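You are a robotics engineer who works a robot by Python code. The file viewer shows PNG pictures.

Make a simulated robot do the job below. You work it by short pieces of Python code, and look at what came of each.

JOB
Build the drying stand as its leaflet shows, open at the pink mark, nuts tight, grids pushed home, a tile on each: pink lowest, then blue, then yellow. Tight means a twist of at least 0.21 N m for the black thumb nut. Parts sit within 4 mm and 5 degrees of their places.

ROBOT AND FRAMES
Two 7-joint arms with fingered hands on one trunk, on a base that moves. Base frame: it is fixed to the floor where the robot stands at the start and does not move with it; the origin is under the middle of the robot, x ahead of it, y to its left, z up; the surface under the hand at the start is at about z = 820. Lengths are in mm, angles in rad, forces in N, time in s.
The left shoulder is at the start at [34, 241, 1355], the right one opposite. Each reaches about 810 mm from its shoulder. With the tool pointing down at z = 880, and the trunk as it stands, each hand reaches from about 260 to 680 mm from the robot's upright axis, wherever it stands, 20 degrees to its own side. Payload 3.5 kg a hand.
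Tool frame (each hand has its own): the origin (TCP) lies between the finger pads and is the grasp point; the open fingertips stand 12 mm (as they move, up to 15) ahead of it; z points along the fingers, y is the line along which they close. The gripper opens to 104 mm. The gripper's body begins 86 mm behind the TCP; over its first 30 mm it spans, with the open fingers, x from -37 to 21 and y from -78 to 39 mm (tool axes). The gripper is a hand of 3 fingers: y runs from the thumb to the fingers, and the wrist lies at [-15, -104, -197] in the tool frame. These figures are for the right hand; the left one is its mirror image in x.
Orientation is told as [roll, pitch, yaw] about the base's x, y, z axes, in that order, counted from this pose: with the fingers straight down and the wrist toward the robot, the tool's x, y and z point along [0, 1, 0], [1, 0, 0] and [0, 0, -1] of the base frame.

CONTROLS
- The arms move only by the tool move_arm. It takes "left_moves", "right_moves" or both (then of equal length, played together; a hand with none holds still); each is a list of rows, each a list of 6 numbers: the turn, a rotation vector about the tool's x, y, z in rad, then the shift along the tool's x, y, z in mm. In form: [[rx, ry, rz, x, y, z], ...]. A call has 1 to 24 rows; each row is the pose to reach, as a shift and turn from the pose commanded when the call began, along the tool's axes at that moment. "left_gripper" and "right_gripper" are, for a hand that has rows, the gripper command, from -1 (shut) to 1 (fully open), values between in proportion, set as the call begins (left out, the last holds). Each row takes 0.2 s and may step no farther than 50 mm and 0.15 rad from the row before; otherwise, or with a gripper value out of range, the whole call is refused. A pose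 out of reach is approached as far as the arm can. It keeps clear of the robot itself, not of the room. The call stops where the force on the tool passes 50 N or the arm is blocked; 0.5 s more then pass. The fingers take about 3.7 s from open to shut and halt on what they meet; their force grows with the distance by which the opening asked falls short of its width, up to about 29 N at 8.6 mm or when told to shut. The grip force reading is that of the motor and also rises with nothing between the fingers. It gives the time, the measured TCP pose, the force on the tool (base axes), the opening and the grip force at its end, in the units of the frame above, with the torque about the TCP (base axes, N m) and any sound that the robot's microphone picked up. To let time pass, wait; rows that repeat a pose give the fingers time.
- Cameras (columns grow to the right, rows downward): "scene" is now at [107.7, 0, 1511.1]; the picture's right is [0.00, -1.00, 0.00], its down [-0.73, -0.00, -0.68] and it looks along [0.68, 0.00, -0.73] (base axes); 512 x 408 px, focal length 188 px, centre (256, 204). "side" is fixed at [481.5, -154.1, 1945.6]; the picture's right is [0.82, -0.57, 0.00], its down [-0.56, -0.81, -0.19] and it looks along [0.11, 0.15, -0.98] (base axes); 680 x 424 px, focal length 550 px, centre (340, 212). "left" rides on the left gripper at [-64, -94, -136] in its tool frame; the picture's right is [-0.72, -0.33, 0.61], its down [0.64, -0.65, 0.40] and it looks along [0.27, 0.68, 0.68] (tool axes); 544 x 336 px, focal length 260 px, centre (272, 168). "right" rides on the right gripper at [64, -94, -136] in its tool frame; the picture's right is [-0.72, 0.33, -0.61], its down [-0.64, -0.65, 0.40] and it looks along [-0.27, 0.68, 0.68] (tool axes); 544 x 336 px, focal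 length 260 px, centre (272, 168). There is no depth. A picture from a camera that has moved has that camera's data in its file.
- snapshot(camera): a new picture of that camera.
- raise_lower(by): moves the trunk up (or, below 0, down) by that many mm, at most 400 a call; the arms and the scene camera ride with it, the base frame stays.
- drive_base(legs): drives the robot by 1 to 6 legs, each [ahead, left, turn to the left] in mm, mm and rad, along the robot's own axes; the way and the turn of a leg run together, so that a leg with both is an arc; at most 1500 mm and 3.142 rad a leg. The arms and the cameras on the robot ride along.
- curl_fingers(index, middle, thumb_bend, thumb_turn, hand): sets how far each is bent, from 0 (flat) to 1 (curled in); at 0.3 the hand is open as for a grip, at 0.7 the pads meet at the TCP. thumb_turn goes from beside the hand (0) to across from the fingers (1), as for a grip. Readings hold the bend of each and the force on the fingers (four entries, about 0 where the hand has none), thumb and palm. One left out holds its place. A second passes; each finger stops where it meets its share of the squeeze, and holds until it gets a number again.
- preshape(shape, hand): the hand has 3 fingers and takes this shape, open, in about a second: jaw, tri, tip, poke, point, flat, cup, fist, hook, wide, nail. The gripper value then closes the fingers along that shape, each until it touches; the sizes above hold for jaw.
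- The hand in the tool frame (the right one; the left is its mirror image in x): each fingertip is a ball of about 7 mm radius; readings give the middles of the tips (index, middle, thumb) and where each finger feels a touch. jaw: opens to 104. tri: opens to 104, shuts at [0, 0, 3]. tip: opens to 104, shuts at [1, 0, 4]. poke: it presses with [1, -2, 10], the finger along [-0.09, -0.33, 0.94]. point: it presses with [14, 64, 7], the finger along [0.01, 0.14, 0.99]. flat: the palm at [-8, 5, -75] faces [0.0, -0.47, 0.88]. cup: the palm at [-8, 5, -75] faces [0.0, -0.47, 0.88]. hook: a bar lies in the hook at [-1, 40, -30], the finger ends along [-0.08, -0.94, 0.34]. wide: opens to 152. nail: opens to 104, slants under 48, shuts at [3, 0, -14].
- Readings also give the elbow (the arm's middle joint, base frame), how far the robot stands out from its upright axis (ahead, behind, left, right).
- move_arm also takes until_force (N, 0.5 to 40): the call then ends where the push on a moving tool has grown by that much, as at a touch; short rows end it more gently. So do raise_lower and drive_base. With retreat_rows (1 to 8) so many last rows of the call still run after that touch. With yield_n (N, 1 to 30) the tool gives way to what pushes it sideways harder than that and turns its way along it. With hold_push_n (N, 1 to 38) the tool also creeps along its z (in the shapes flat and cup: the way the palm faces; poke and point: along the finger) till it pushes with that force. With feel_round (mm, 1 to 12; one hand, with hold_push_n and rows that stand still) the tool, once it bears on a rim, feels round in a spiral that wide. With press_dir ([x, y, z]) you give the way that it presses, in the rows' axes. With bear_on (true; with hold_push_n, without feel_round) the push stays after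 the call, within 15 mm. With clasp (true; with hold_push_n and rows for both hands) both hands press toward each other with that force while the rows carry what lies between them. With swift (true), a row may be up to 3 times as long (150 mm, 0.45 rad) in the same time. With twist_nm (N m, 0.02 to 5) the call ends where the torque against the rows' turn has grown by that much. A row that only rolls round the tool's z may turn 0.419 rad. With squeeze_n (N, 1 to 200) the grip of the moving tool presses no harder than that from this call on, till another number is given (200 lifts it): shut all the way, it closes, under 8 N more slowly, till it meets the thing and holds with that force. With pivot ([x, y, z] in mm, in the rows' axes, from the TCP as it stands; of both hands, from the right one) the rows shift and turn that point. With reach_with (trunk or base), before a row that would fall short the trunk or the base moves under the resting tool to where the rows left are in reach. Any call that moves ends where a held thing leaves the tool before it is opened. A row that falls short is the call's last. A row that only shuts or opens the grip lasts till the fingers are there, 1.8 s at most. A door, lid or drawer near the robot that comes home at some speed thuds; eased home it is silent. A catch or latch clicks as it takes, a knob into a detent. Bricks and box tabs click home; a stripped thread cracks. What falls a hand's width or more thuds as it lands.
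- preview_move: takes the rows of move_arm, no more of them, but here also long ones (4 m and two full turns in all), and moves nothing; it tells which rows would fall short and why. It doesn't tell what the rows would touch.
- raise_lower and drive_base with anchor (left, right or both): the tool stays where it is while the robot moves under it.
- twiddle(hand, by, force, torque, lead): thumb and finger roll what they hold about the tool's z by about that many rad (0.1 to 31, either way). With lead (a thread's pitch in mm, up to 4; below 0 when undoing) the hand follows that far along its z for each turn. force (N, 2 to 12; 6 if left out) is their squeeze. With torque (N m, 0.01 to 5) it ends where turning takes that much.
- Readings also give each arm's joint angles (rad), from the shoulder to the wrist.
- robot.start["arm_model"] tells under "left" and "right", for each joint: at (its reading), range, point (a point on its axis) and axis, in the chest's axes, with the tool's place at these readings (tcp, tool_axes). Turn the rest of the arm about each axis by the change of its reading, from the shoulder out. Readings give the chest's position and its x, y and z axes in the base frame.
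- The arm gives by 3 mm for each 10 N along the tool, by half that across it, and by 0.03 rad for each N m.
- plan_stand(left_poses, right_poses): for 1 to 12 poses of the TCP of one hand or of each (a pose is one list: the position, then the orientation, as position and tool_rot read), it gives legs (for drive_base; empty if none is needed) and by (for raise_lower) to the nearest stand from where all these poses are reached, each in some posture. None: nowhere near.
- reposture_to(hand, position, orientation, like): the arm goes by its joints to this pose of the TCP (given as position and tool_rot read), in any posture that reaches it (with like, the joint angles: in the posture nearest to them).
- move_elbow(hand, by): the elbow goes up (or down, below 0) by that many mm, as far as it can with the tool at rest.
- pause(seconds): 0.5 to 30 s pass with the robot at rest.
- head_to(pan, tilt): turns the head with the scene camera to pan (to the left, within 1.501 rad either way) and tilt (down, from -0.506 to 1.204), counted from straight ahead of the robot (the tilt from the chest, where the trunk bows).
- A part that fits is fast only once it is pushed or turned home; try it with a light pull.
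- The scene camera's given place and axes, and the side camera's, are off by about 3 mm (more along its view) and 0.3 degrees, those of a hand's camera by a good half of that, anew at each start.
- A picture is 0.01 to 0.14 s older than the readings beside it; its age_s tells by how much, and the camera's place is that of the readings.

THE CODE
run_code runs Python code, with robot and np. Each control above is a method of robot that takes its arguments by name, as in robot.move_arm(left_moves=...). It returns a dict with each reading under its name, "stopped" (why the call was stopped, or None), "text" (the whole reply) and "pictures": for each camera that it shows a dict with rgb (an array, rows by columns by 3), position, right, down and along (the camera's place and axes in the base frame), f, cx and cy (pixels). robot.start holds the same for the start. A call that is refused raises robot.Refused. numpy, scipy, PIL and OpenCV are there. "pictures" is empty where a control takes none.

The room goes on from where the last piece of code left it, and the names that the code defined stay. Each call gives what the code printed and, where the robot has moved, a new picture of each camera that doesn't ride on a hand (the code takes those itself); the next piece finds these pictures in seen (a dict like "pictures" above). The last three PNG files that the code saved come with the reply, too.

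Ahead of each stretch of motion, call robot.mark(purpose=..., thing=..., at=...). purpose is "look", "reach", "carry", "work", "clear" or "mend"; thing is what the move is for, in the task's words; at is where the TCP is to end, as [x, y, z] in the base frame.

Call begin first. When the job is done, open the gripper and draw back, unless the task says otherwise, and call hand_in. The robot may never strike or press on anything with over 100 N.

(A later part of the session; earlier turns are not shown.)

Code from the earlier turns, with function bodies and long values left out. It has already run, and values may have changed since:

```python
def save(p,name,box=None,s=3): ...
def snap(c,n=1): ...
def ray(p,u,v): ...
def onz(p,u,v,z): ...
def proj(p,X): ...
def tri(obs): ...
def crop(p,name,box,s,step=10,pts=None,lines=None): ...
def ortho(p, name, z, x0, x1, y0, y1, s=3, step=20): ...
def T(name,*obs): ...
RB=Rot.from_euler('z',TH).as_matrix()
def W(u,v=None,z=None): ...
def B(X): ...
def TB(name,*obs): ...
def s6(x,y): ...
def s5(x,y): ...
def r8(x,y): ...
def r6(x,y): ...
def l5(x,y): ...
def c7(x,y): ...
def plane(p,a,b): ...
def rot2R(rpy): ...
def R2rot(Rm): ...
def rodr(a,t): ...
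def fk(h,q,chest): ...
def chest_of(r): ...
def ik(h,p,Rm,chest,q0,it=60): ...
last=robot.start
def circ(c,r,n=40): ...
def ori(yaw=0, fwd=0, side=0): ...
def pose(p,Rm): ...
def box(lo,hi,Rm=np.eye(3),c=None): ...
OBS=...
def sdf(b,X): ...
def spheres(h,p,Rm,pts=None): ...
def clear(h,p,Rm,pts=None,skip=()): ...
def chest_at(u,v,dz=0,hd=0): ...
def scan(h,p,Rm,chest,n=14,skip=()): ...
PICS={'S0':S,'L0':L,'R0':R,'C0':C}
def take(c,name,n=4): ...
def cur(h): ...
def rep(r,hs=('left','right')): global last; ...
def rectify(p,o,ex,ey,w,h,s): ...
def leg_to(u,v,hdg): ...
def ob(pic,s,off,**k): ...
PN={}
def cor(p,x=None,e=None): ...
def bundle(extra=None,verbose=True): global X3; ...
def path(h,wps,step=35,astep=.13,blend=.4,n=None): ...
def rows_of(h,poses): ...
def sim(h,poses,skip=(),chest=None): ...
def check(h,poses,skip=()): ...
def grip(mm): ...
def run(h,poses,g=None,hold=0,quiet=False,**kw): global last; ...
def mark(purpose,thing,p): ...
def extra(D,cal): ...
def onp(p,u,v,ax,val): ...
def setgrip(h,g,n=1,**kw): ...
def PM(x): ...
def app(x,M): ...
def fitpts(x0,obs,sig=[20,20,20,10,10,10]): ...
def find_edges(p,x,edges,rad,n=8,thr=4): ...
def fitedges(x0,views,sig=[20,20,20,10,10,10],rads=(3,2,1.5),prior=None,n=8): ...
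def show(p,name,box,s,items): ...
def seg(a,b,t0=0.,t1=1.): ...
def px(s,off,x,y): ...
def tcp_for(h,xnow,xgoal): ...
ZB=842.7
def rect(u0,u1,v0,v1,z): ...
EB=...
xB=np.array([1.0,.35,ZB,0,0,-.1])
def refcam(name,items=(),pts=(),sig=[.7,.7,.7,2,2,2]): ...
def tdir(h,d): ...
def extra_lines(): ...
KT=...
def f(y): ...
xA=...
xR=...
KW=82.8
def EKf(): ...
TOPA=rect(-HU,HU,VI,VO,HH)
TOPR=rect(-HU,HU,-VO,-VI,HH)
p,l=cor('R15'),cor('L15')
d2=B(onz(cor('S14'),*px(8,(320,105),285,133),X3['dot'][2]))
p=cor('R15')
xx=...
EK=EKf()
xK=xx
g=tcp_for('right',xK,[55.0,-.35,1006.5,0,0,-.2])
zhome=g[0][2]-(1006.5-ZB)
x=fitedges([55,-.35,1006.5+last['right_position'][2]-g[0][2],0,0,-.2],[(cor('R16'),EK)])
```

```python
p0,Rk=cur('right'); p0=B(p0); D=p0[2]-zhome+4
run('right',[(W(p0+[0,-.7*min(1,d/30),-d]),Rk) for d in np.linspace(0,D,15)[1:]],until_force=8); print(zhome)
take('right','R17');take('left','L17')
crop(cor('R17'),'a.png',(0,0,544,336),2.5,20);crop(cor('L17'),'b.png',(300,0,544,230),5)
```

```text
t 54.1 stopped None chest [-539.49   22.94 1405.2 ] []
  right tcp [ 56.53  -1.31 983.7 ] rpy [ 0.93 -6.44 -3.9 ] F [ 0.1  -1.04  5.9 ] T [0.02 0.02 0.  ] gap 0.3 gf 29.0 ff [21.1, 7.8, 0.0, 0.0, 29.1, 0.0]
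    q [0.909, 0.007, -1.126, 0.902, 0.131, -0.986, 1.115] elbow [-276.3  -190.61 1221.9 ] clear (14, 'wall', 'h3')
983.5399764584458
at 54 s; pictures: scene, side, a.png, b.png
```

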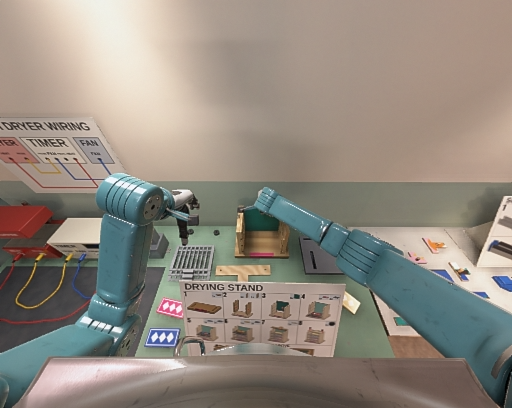

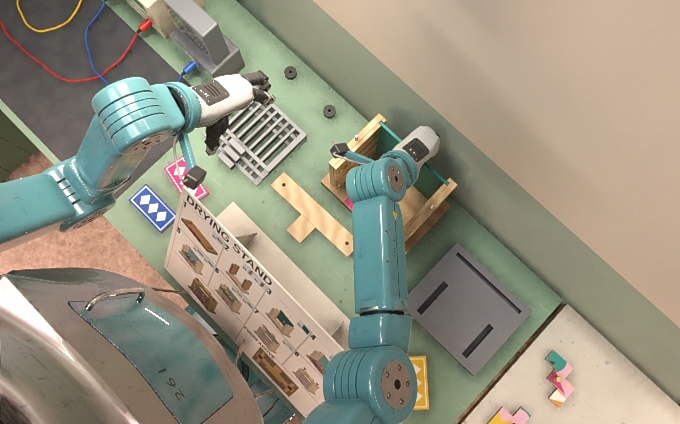

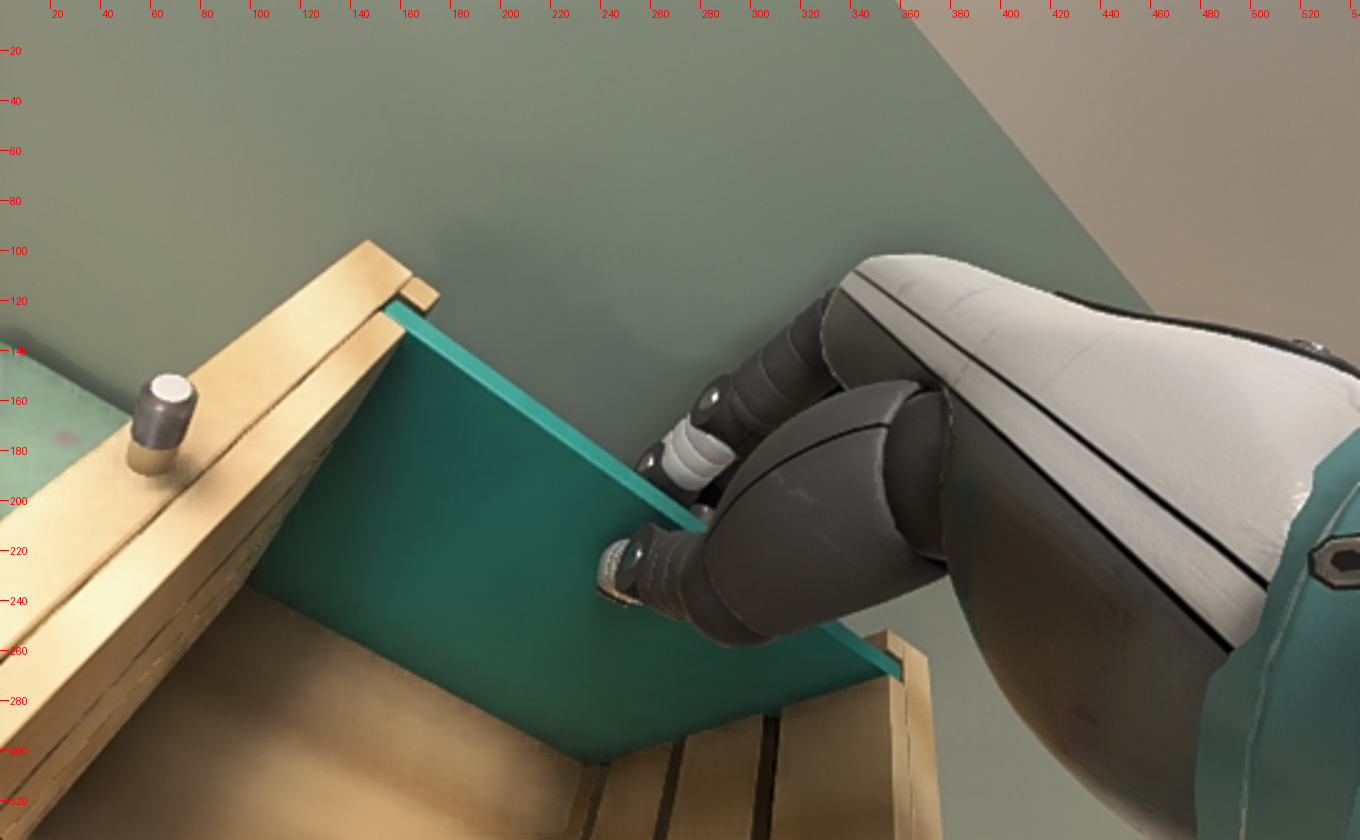

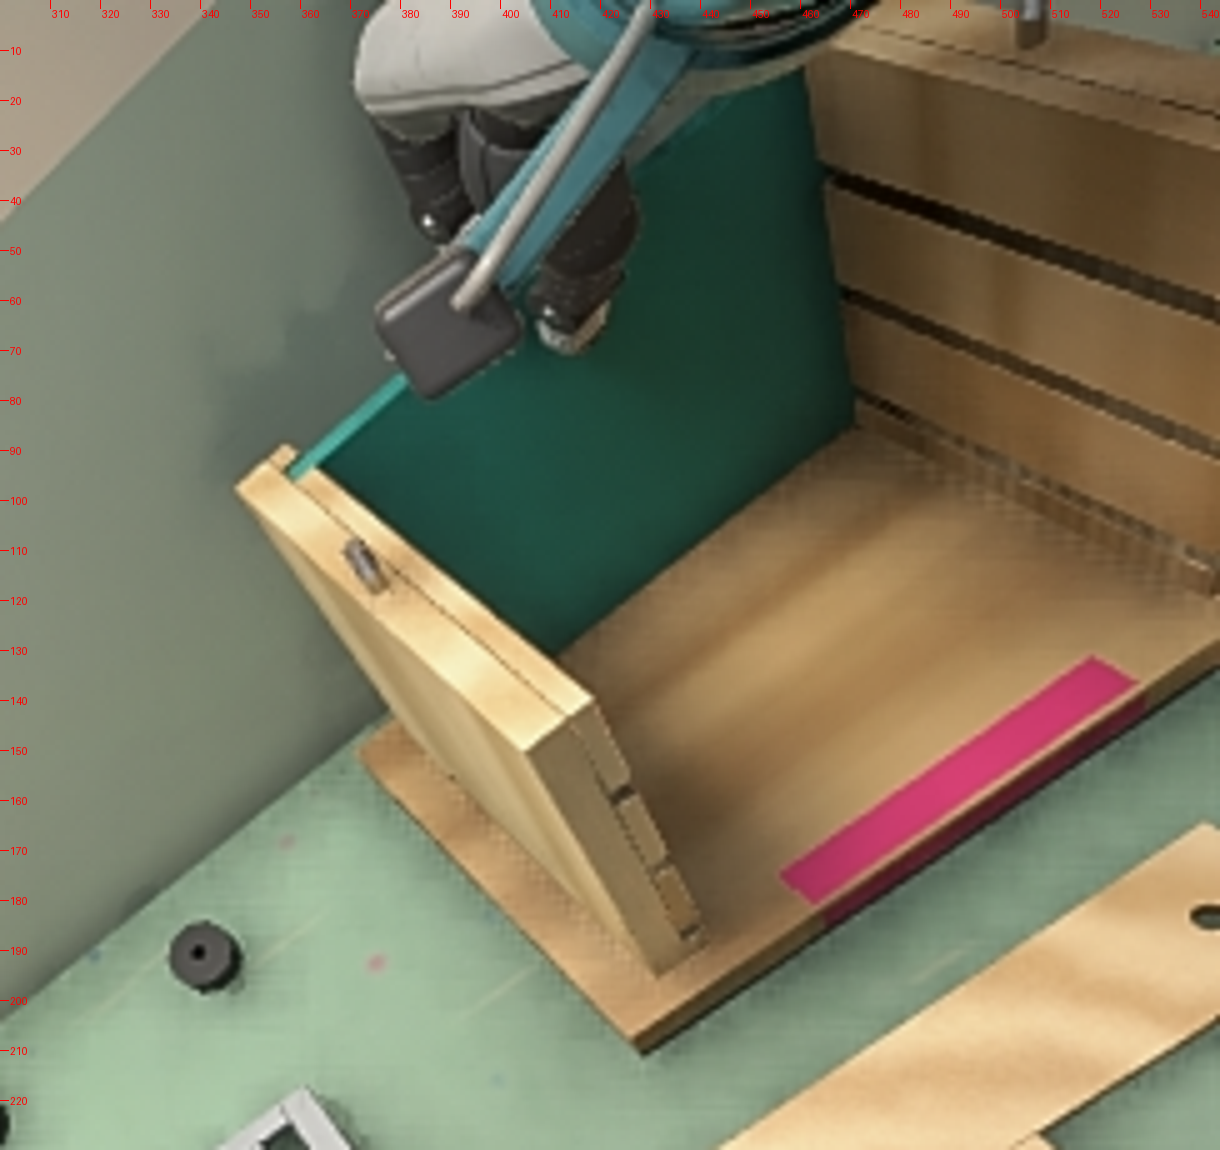

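```python
OBS['back']=box([52,-84,843],[58,84,1001])
def virt(h,p,Rm):
    k={'left':'L17','right':'R17'}[h]; q=cor(PICS[k]); t=PICS[k]['tcp']; D=Rm@t[1].T
    q=dict(q); q['position']=W(np.array(p,float))+D@(q['position']-t[0])
    for a in('right','down','along'): q[a]=D@q[a]
    return q
for p,o in [([-140,-200,960],ori(90,5)),([-130,-200,960],ori(75,5)),([-120,-200,950],ori(70,10))]:
    q=virt('right',p,o); print(B(q['position']),proj(q,W(np.array([[-64,-80,859],[-64,80,859],[-64,-80,956],[-64,80,956],[-185,-83,859],[-185,83,956]]))).round().tolist())
pk=[-125,-205,965]; ok_=ori(72,5)
pp=path('right',[([54,-1,1050],cur('right')[1]),([-30,-60,1085],ori(20,8)),([-110,-200,1070],ori(65,8)),(pk,ok_)],step=32,blend=.35); check('right',pp,skip=('wall',))
crop(PICS['L2'],'a.png',(290,205,440,336),9); crop(PICS['L1'],'b.png',(270,175,385,295),10); crop(PICS['S13'],'c.png',(200,75,315,195),10)
```

```text
[-213.19 -294.68 1090.55] [[282.0, 198.0], [309.0, 131.0], [344.0, 174.0], [358.0, 103.0], [214.0, 134.0], [309.0, 35.0]]
[-225.51 -275.53 1088.6 ] [[262.0, 172.0], [276.0, 95.0], [320.0, 140.0], [322.0, 58.0], [178.0, 121.0], [260.0, -12.0]]
[-232.52 -267.92 1068.69] [[247.0, 158.0], [259.0, 76.0], [311.0, 124.0], [309.0, 38.0], [157.0, 102.0], [244.0, -44.0]]
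right rows 16 worst (55, 'back', 'thumb', 0) ikerr 0.1 q [ 0.8   0.96 -1.3   1.61  1.6  -0.65 -0.92] elbow [-375.85 -448.45 1270.87]
preview: every row is in reach
right fingertips at the last pose, as now bent (base frame): [[608.0, -220.0, 958.0], [624.0, -220.0, 960.0], [611.0, -234.0, 959.0]]
at 54 s; pictures: scene, side, a.png, b.png, c.png
```

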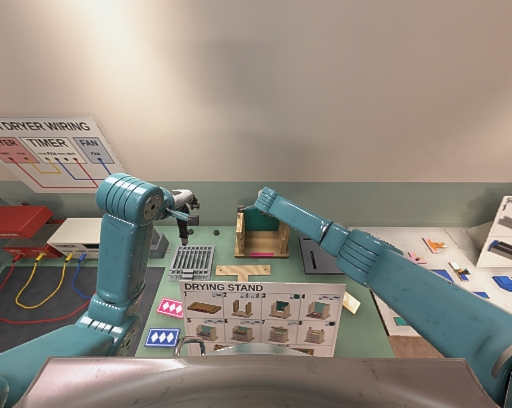

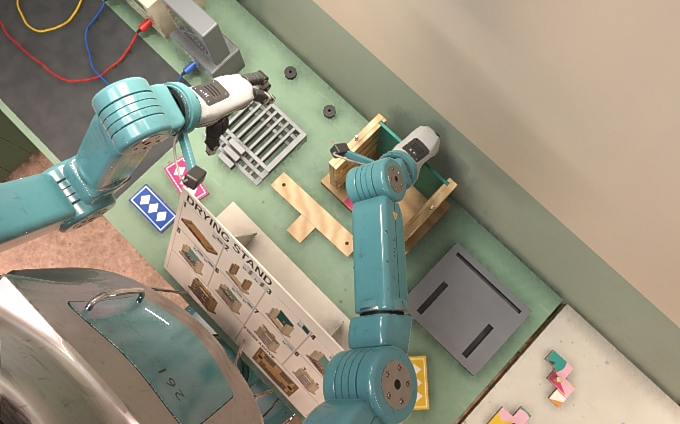

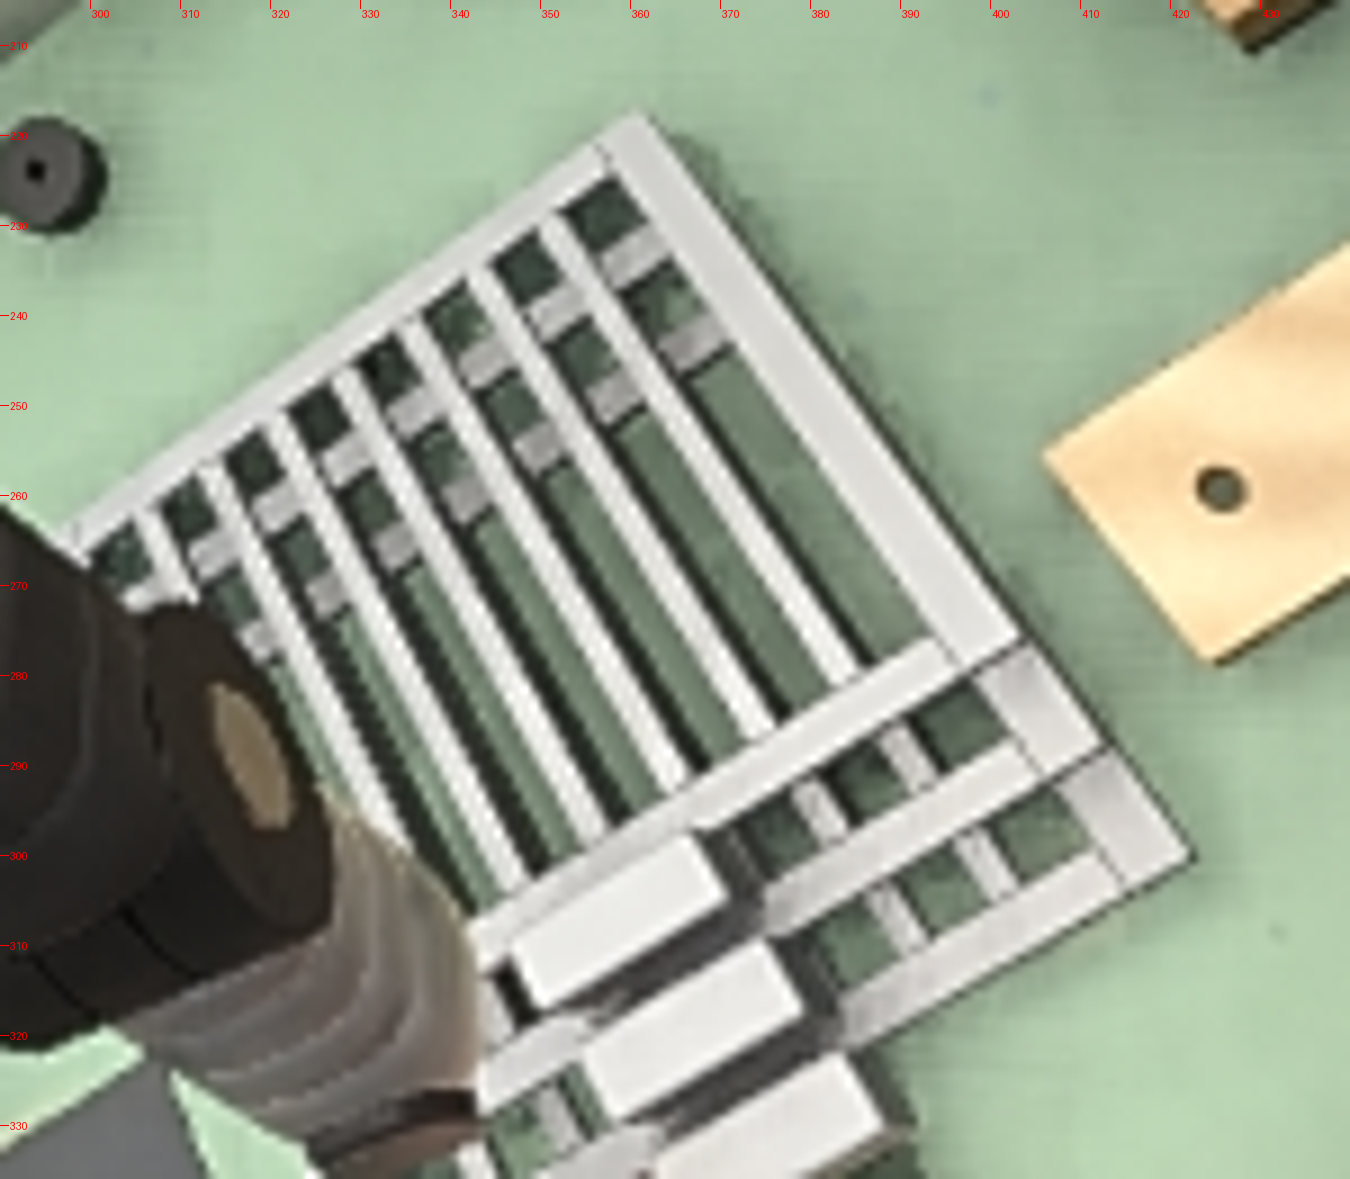

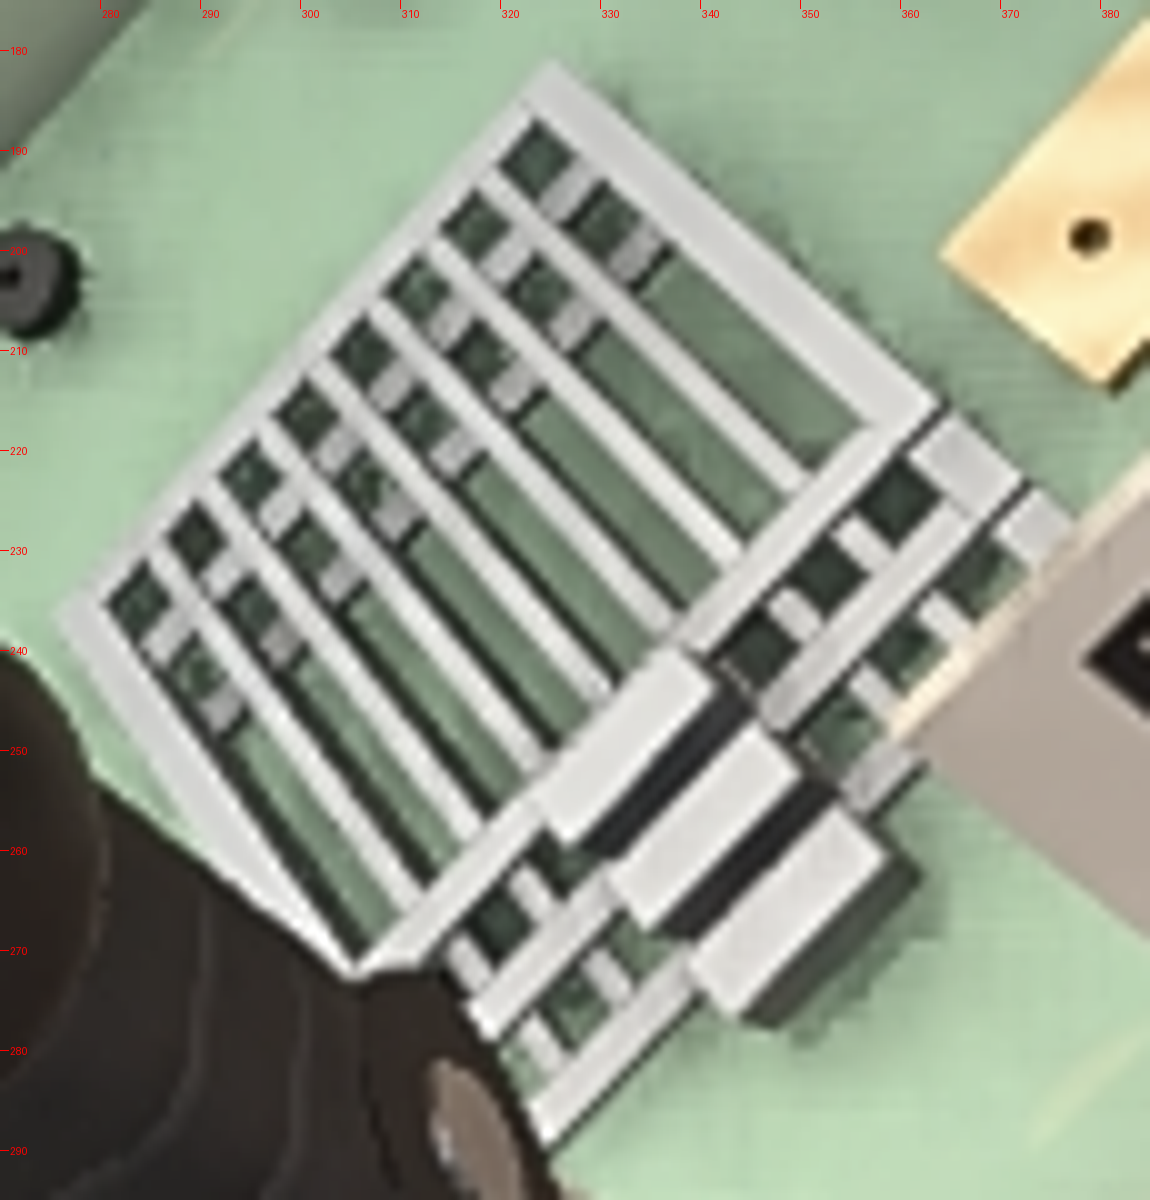

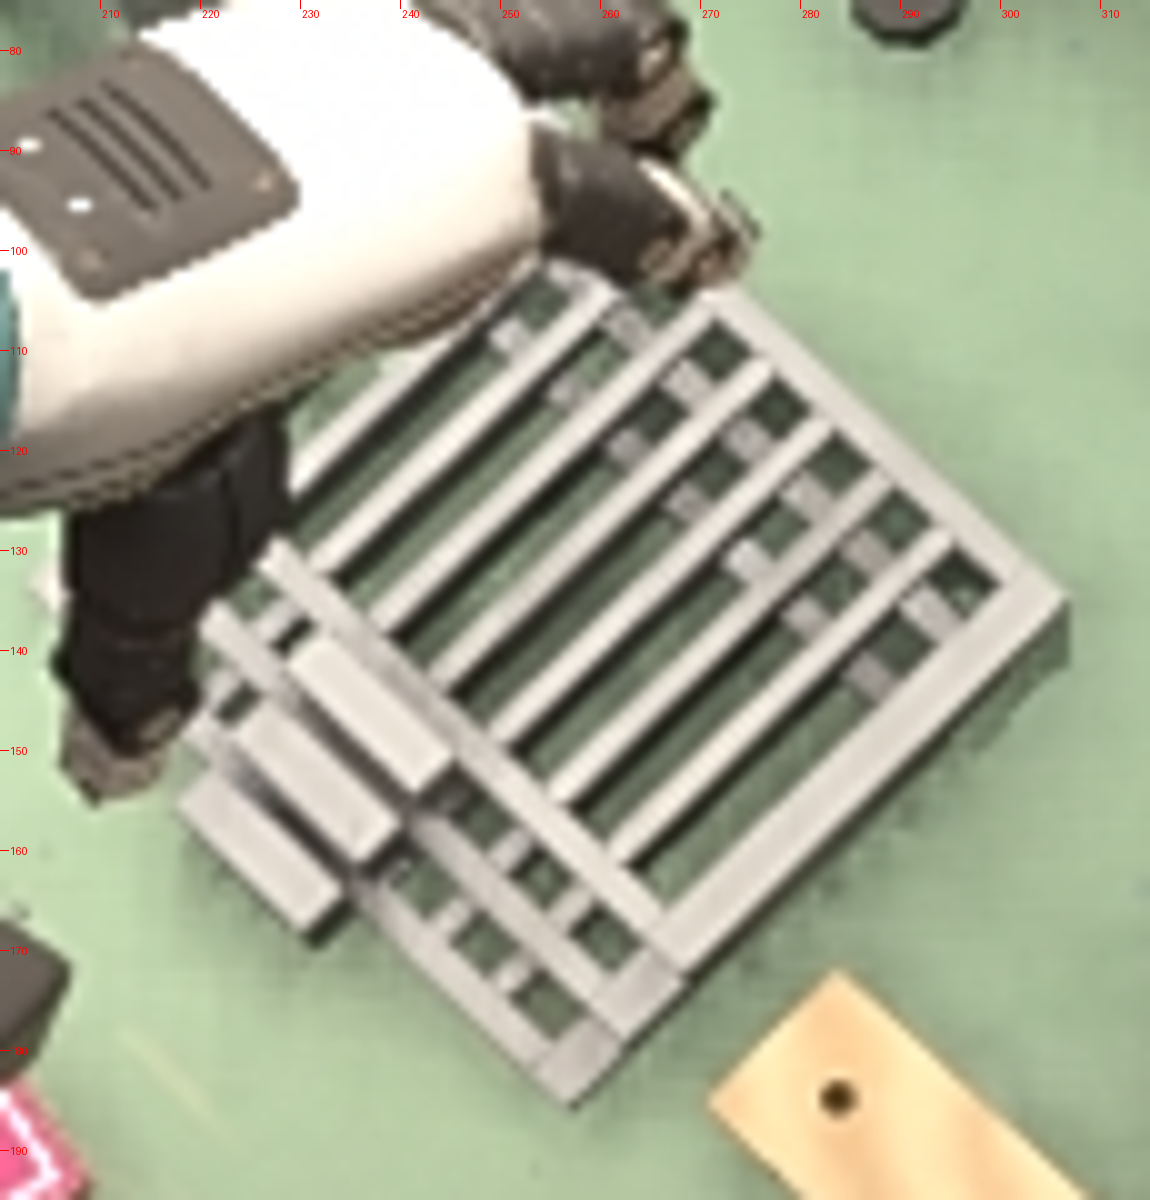

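```python
pk=[-105,-195,962]; ok_=ori(72,10)
mark('clear','back panel of the drying stand',pk)
rep(robot.move_arm(right_moves=[[0,0,0]+tdir('right',[-1,0,2.5])]*3,right_gripper=grip(17)),('right',))
pp=path('right',[([54,-1,1050],cur('right')[1]),([-30,-60,1085],ori(20,8)),([-95,-190,1070],ori(65,10)),(pk,ok_)],step=32,blend=.35); (c,e),t=check('right',pp,skip=('wall',))
if last['right_finger_gap']>10 and c>20: run('right',pp)
take('right','R18');take('left','L18');take('side','S18');take('scene','C18')
a,b,c_=cor('L2'),cor('L1'),cor('S13'); r3=cor('R3')
def A_(x,y): return (a,*px(9,(290,205),x,y))
def B_(x,y): return (b,*px(10,(270,175),x,y))
def C_(x,y): return (c_,*px(10,(200,75),x,y))
def D_(x,y): return (r3,*px(8,(170,20),x,y))
TB('g1 BR',A_(639,109),B_(553,57),C_(1068,598),D_(866,709))
TB('g1 FR',A_(1021,634),B_(941,402),C_(684,973),D_(652,370))
TB('g2 FR',A_(1103,742),B_(1023,478),C_(626,1036),D_(598,320))
TB('g3 FR',A_(1193,852),C_(568,1103),D_(538,271))
TB('g1 BL',B_(50,613),(cor('S0'),*px(5,(190,50),312,170)),D_(1018,472))
TB('g1 FL',(cor('S0'),*px(5,(190,50),122,350)),D_(845,172))
TB('h1 BR',A_(688,831),B_(673,646),C_(449,757),D_(768,262))
TB('h1 FR',A_(729,895),B_(717,690),C_(414,794),D_(741,225))
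TB('h1 FL',A_(543,1009),B_(567,846),C_(286,673))
TB('h2 FR',A_(804,1004),B_(802,773),C_(359,862),D_(693,168))
TB('h2 FL',A_(614,1122),B_(647,932),C_(229,739))
TB('h3 FR',A_(884,1121),B_(890,858),C_(306,928),D_(637,121))
TB('h3 FL',B_(732,1021),C_(176,803))
TB('h3 FR bottom',A_(920,1128),B_(924,880),D_(598,160))
crop(cor('R18'),'a.png',(100,0,400,220),5,lines=[W(app(xB,e)) for e in EB])
```

```text
t 55.2 stopped None chest [-539.19   23.4  1405.5 ] []
  right tcp [ 54.16  -0.43 981.2 ] rpy [ 0.99 -6.1  -4.08] F [-1.43 -1.55 -0.7 ] T [ 0.04 -0.05 -0.05] gap 16.4 gf 0.2 ff [0.0, 1.6, 0.0, 0.0, 0.0, 0.1]
    q [0.906, 0.01, -1.126, 0.909, 0.131, -0.991, 1.117] elbow [-280.77 -194.11 1224.2 ] clear (16, 'wall', 'h3')
right rows 16 worst (54, 'back', 'thumb', 0) ikerr 0.1 q [ 0.81  0.93 -1.31  1.58  1.55 -0.57 -0.93] elbow [-369.68 -441.32 1266.33]
preview: every row is in reach
right fingertips at the last pose, as now bent (base frame): [[630.0, -196.0, 959.0], [645.0, -199.0, 963.0], [632.0, -229.0, 960.0]]
t 58.9 stopped None chest [-539.     23.36 1405.1 ] []
  right tcp [-105.34 -194.85  963.3 ] rpy [ 0.06 -9.96 71.8 ] F [-0.26  0.25  0.1 ] T [ 0.02 -0.01 -0.02] gap 16.3 gf 0.1 ff [0.0, 0.0, 0.0, 0.0, 0.1, 0.0]
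    q [0.824, 0.932, -1.339, 1.592, 1.555, -0.557, -0.922] elbow [-369.43 -440.95 1267.1 ] clear (56, 'leaflet', 'cam')
g1 BR [-21.64 207.46 837.95] [array([0.4, 0.2]), array([0.2, 0.2]), array([-0.2, -0.1]), array([0.5, 0.4])]
g1 FR [-135.01  206.86  838.24] [array([0.1, 0.1]), array([-0.2, -0.1]), array([-0., -0.]), array([-0.1, -0. ])]
g2 FR [-152.77  207.37  832.16] [array([-0.1, -0. ]), array([-0.1, -0.1]), array([-0.1,  0.2]), array([-0. ,  0.1])]
g3 FR [-170.79  207.4   824.85] [array([-0.3,  0.2]), array([0. , 0.3]), array([0.2, 0.2])]
g1 BL [-22.59 370.62 841.02] [array([0.4, 0.1]), array([-0.2, -0.1]), array([0.3, 0.1])]
g1 FL [-135.23  370.16  839.73] [array([-0.2,  0.1]), array([0.1, 0.2])]
h1 BR [-136.62  270.79  851.53] [array([0.1, 0. ]), array([-0. ,  0.1]), array([ 0.5, -0.4]), array([-0.2, -0.4])]
h1 FR [-147.82  270.46  850.55] [array([0.2, 0.2]), array([0. , 0.2]), array([ 0.2, -0.1]), array([ 0.1, -0. ])]
h1 FL [-148.58  308.26  853.65] [array([0.3, 0.2]), array([ 0.2, -0.2]), array([-0.1, -0.4])]
h2 FR [-166.42  269.7   846.92] [array([0.5, 0.7]), array([-0.2, -0.2]), array([-0.2,  0.1]), array([0.2, 0.4])]
h2 FL [-166.3   308.78  846.7 ] [array([0.3, 0.1]), array([ 0.1, -0.1]), array([-0.1, -0.3])]
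h3 FR [-184.02  269.87  839.49] [array([0.7, 0.6]), array([-0.2, -0. ]), array([-0.3,  0.3]), array([0.4, 0.7])]
h3 FL [-183.28  309.68  837.18] [array([-0., -0.]), array([-0.,  0.])]
h3 FR bottom [-183.83  270.96  821.35] [array([-0.2, -0.2]), array([-0.1, -0.1]), array([-0.2, -0.2])]
at 59 s; pictures: scene, side, a.png
```

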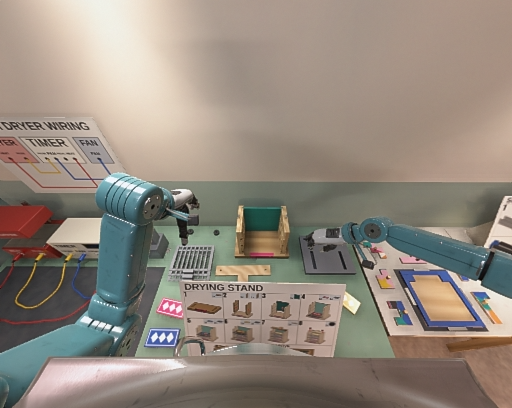

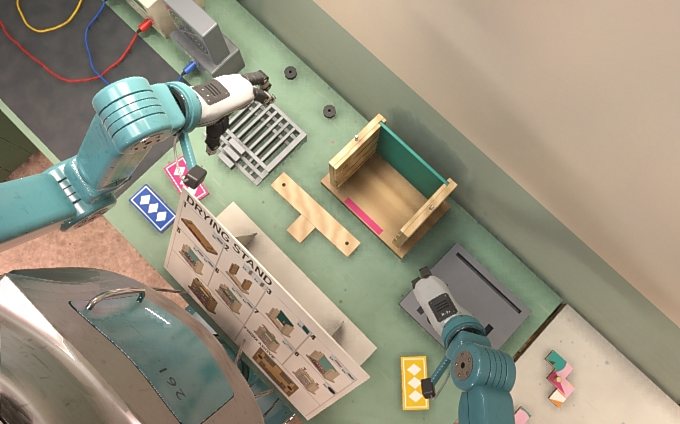

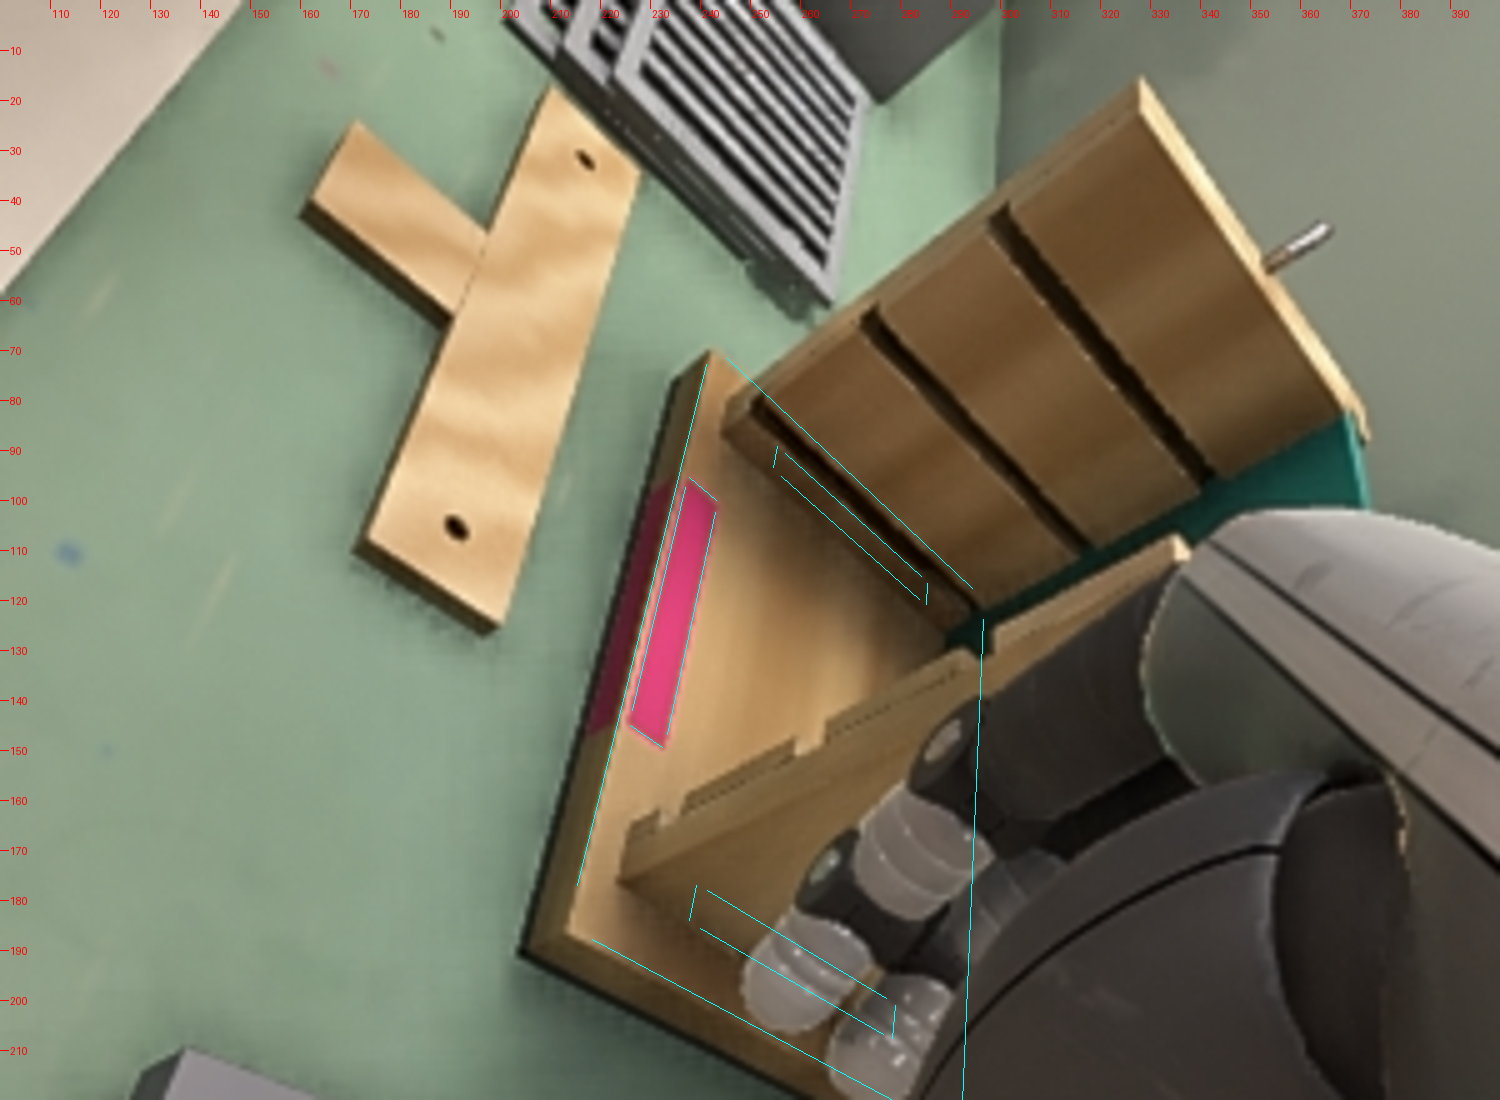

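```python
TB('fan top FR',(cor('L2'),521/2.5,722/2.5),(cor('R3'),905/2.5,42/2.5),(cor('S0'),443/2.2,83/2.2))
TB('fan top BR',(cor('L2'),509/2.5,672/2.5),(cor('R3'),905/2.5,103/2.5),(cor('S0'),476/2.2,52/2.2))
TB('fan top FR2',(cor('L2'),521/2.5,722/2.5),(cor('S0'),443/2.2,83/2.2))
TB('leaf TL',(cor('L0'),329.6,234),(cor('S0'),183.5,187),(cor('L1'),900/2.5,622/2.5),(cor('C2'),*px(6.5,(150,200),190,522)))
TB('leaf TR',(cor('S0'),369.5,377.5),(cor('C2'),*px(6.5,(150,200),1276,545)))
p=cor('R10'); g0=B(onz(p,517/3.5,200/3.5,824)); print('gusset',g0,onp(p,594/3.5,0,1,g0[1]), onp(cor('R3'),250/2.5,0,1,g0[1]))
def table(h,p,o,c_,skip=()):
    s=scan(h,p,o,c_,16,skip); s.sort(key=lambda a:-a[2][2]); return [(float(a[2][2]),int(a[0][2]),a[1][0],a[1][2]) for a in s[::3]+s[-1:]]
for v,dz in [(23,50),(23,100),(23,0),(120,50)]:
    c_=(chest_of(last)[0]+RB@np.array([0,v-23,dz-50.]),chest_of(last)[1]); print(v,dz)
    for p in ([-144,289,850],[-190,0,875],[-125,0,875],[-190,0,923],[-70,0,923]):
        print('  ',p,table('left',p,ori(-90),c_,('fan',)))
    for p in ([-71,0,872],[-14,0,872]):
        print('  t',p,table('left',p,ori(0),c_,('fan',)))
```

```text
fan top FR [ -69.31  409.33 1040.11] [array([-3.1,  1.6]), array([0.5, 2.5]), array([-0.7,  3.1])]
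fan top BR [ -21.12  427.73 1017.79] [array([ 0.8, -1. ]), array([-0.2, -0.5]), array([-0.4, -0.6])]
fan top FR2 [ -60.24  421.46 1023.43] [array([-0.4,  0.8]), array([0.6, 0. ])]
leaf TL [-270.63  217.96 1086.62] [array([ 0.4, -1.6]), array([-0.3, -0.7]), array([-1.5, -1. ]), array([0., 1.])]
leaf TR [-276.02 -200.03 1087.63] [array([-0. , -0.2]), array([0.1, 0.1])]
gusset [-244.36 -118.12  824.  ] [-271.39 -118.12  917.22] [-280.09 -118.12  949.67]
23 50
   [-144, 289, 850] [(0.33, 1140, 70, 'fore'), (-0.13, 1148, 83, 'thumb'), (-0.74, 1182, 83, 'thumb'), (-1.14, 1207, 83, 'thumb'), (-1.52, 1231, 83, 'thumb'), (-2.17, 1268, 83, 'thumb')]
   [-190, 0, 875] [(-0.09, 1130, -35, 'fore'), (-0.46, 1120, -41, 'fore'), (-1.0, 1144, -24, 'fore'), (-1.26, 1167, -8, 'fore'), (-1.63, 1204, 15, 'fore'), (-2.05, 1252, 20, 'cam')]
   [-125, 0, 875] [(0.1, 1164, -4, 'fore'), (-0.55, 1158, -4, 'fore'), (-0.94, 1172, 4, 'j7'), (-1.1, 1181, 4, 'j7'), (-1.5, 1209, 4, 'j7'), (-1.88, 1238, 4, 'j7'), (-1.88, 1238, 4, 'j7')]
   [-190, 0, 923] [(-0.06, 1135, -5, 'fore'), (-0.54, 1120, -12, 'fore'), (-0.95, 1147, -4, 'cam'), (-1.2, 1172, -4, 'cam'), (-1.53, 1213, -4, 'cam'), (-1.88, 1260, -4, 'cam')]
   [-70, 0, 923] [(0.17, 1205, 2, 'flange'), (-0.63, 1204, 2, 'flange'), (-0.86, 1211, 2, 'flange'), (-1.01, 1217, 2, 'flange'), (-1.35, 1234, 2, 'flange'), (-1.58, 1247, 2, 'flange'), (-1.58, 1247, 2, 'flange')]
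  t [-71, 0, 872] [(-0.27, 1150, -30, 'fore'), (-0.49, 1145, -30, 'fore'), (-0.68, 1145, -27, 'fore'), (-0.89, 1150, -23, 'fore'), (-1.09, 1159, -16, 'fore'), (-1.52, 1190, 8, 'fore'), (-1.52, 1190, 8, 'fore')]
  t [-14, 0, 872] [(-0.26, 1203, 22, 'j7'), (-0.42, 1203, 22, 'j7'), (-0.63, 1204, 22, 'j7'), (-0.83, 1206, 22, 'j7'), (-1.05, 1209, 22, 'j7'), (-1.46, 1218, 22, 'j7'), (-1.46, 1218, 22, 'j7')]
23 100
   [-144, 289, 850] [(0.38, 1219, 83, 'thumb'), (-0.11, 1221, 83, 'thumb'), (-0.78, 1231, 83, 'thumb'), (-0.97, 1235, 83, 'thumb'), (-1.33, 1243, 83, 'thumb'), (-2.02, 1257, 83, 'thumb'), (-2.02, 1257, 83, 'thumb')]
   [-190, 0, 875] [(-0.14, 1180, -17, 'fore'), (-0.66, 1180, -15, 'fore'), (-1.09, 1197, -2, 'fore'), (-1.34, 1213, 8, 'fore'), (-1.71, 1241, 20, 'cam'), (-1.94, 1260, 20, 'cam')]
   [-125, 0, 875] [(0.03, 1250, 4, 'j7'), (-0.42, 1249, 4, 'j7'), (-0.91, 1251, 4, 'j7'), (-1.05, 1251, 4, 'j7'), (-1.45, 1254, 4, 'j7'), (-1.78, 1256, 4, 'j7'), (-1.78, 1256, 4, 'j7')]
   [-190, 0, 923] [(-0.14, 1177, -4, 'cam'), (-0.46, 1170, -4, 'cam'), (-1.0, 1194, -4, 'cam'), (-1.27, 1217, -4, 'cam'), (-1.63, 1254, -4, 'cam'), (-2.06, 1301, -4, 'cam')]
   [-70, 0, 923] []
  t [-71, 0, 872] [(-0.24, 1218, -1, 'fore'), (-0.42, 1216, 0, 'fore'), (-0.65, 1216, 2, 'fore'), (-0.88, 1218, 4, 'fore'), (-1.09, 1222, 7, 'fore'), (-1.54, 1236, 15, 'fore'), (-1.54, 1236, 15, 'fore')]
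  t [-14, 0, 872] []
23 0
   [-144, 289, 850] [(0.27, 1083, 67, 'fore'), (-0.14, 1098, 83, 'thumb'), (-0.69, 1142, 83, 'thumb'), (-1.08, 1176, 83, 'thumb'), (-1.66, 1222, 83, 'thumb'), (-1.9, 1239, 83, 'thumb')]
   [-190, 0, 875] [(-0.06, 1085, -41, 'fore'), (-0.54, 1070, -40, 'fore'), (-0.95, 1097, -46, 'fore'), (-1.19, 1122, -26, 'fore'), (-1.53, 1163, 2, 'fore'), (-1.88, 1210, 20, 'cam')]
   [-125, 0, 875] [(0.05, 1109, -38, 'fore'), (-0.61, 1104, -40, 'fore'), (-0.92, 1122, -24, 'fore'), (-1.14, 1141, -3, 'fore'), (-1.47, 1173, 4, 'j7'), (-1.75, 1203, 4, 'j7')]
   [-190, 0, 923] [(-0.12, 1086, -24, 'fore'), (-0.6, 1075, -28, 'fore'), (-0.92, 1102, -20, 'fore'), (-1.13, 1129, -4, 'cam'), (-1.45, 1174, -4, 'cam'), (-1.76, 1221, -4, 'cam')]
   [-70, 0, 923] [(0.01, 1143, -2, 'fore'), (-0.66, 1148, 2, 'flange'), (-0.85, 1158, 2, 'flange'), (-0.99, 1168, 2, 'flange'), (-1.32, 1195, 2, 'flange'), (-1.56, 1217, 2, 'flange'), (-1.56, 1217, 2, 'flange')]
  t [-71, 0, 872] [(-0.32, 1096, -48, 'fore'), (-0.54, 1089, -40, 'fore'), (-0.74, 1091, -44, 'fore'), (-0.9, 1098, -45, 'fore'), (-1.08, 1110, -39, 'fore'), (-1.5, 1152, -5, 'fore'), (-1.5, 1152, -5, 'fore')]
  t [-14, 0, 872] [(-0.26, 1127, -26, 'fore'), (-0.47, 1125, -26, 'fore'), (-0.69, 1128, -25, 'fore'), (-0.84, 1133, -20, 'fore'), (-1.04, 1142, -12, 'fore'), (-1.44, 1170, 15, 'fore'), (-1.44, 1170, 15, 'fore')]
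120 50
   [-144, 289, 850] [(0.36, 1133, 83, 'thumb'), (-0.24, 1134, 83, 'thumb'), (-0.84, 1168, 83, 'thumb'), (-0.99, 1178, 83, 'thumb'), (-1.59, 1224, 83, 'thumb'), (-1.82, 1241, 83, 'thumb'), (-1.82, 1241, 83, 'thumb')]
   [-190, 0, 875] [(-0.31, 1152, -27, 'fore'), (-0.61, 1147, -25, 'fore'), (-1.04, 1159, -15, 'fore'), (-1.27, 1173, -4, 'fore'), (-1.58, 1197, 12, 'fore'), (-1.91, 1228, 20, 'cam')]
   [-125, 0, 875] []
   [-190, 0, 923] [(-0.35, 1148, -4, 'cam'), (-0.69, 1143, -4, 'cam'), (-1.01, 1157, -4, 'cam'), (-1.22, 1174, -4, 'cam'), (-1.51, 1205, -4, 'cam'), (-1.8, 1241, -4, 'cam')]
   [-70, 0, 923] []
  t [-71, 0, 872] []
  t [-14, 0, 872] []
at 59 s; pictures: none, as the robot has not moved
```

```python
crop(PICS['L18'],'a.png',(140,255,290,336),8)
crop(PICS['S0'],'b.png',(150,0,260,95),9)
def sph_lines(h,p):
    P_,Rm=cur(h); X,r,nm=spheres(h,P_,Rm,fk(h,last[h+'_joint angles'],chest_of(last))[2]); out=[]
    for x,rr in zip(W(X),r):
        d=x-p['position']; d/=np.linalg.norm(d); e1=np.cross(d,[1,0,0]); e1/=np.linalg.norm(e1); e2=np.cross(d,e1); a=np.linspace(0,2*np.pi,30)[:,None]
        out.append(x+rr*(np.cos(a)*e1+np.sin(a)*e2))
    return out[:10]+out[12:19:3]
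s=cor('S18'); crop(s,'c.png',(40,50,540,424),3,20,lines=sph_lines('left',s)+sph_lines('right',s))
```

```text
at 59 s; pictures: a.png, b.png, c.png
```

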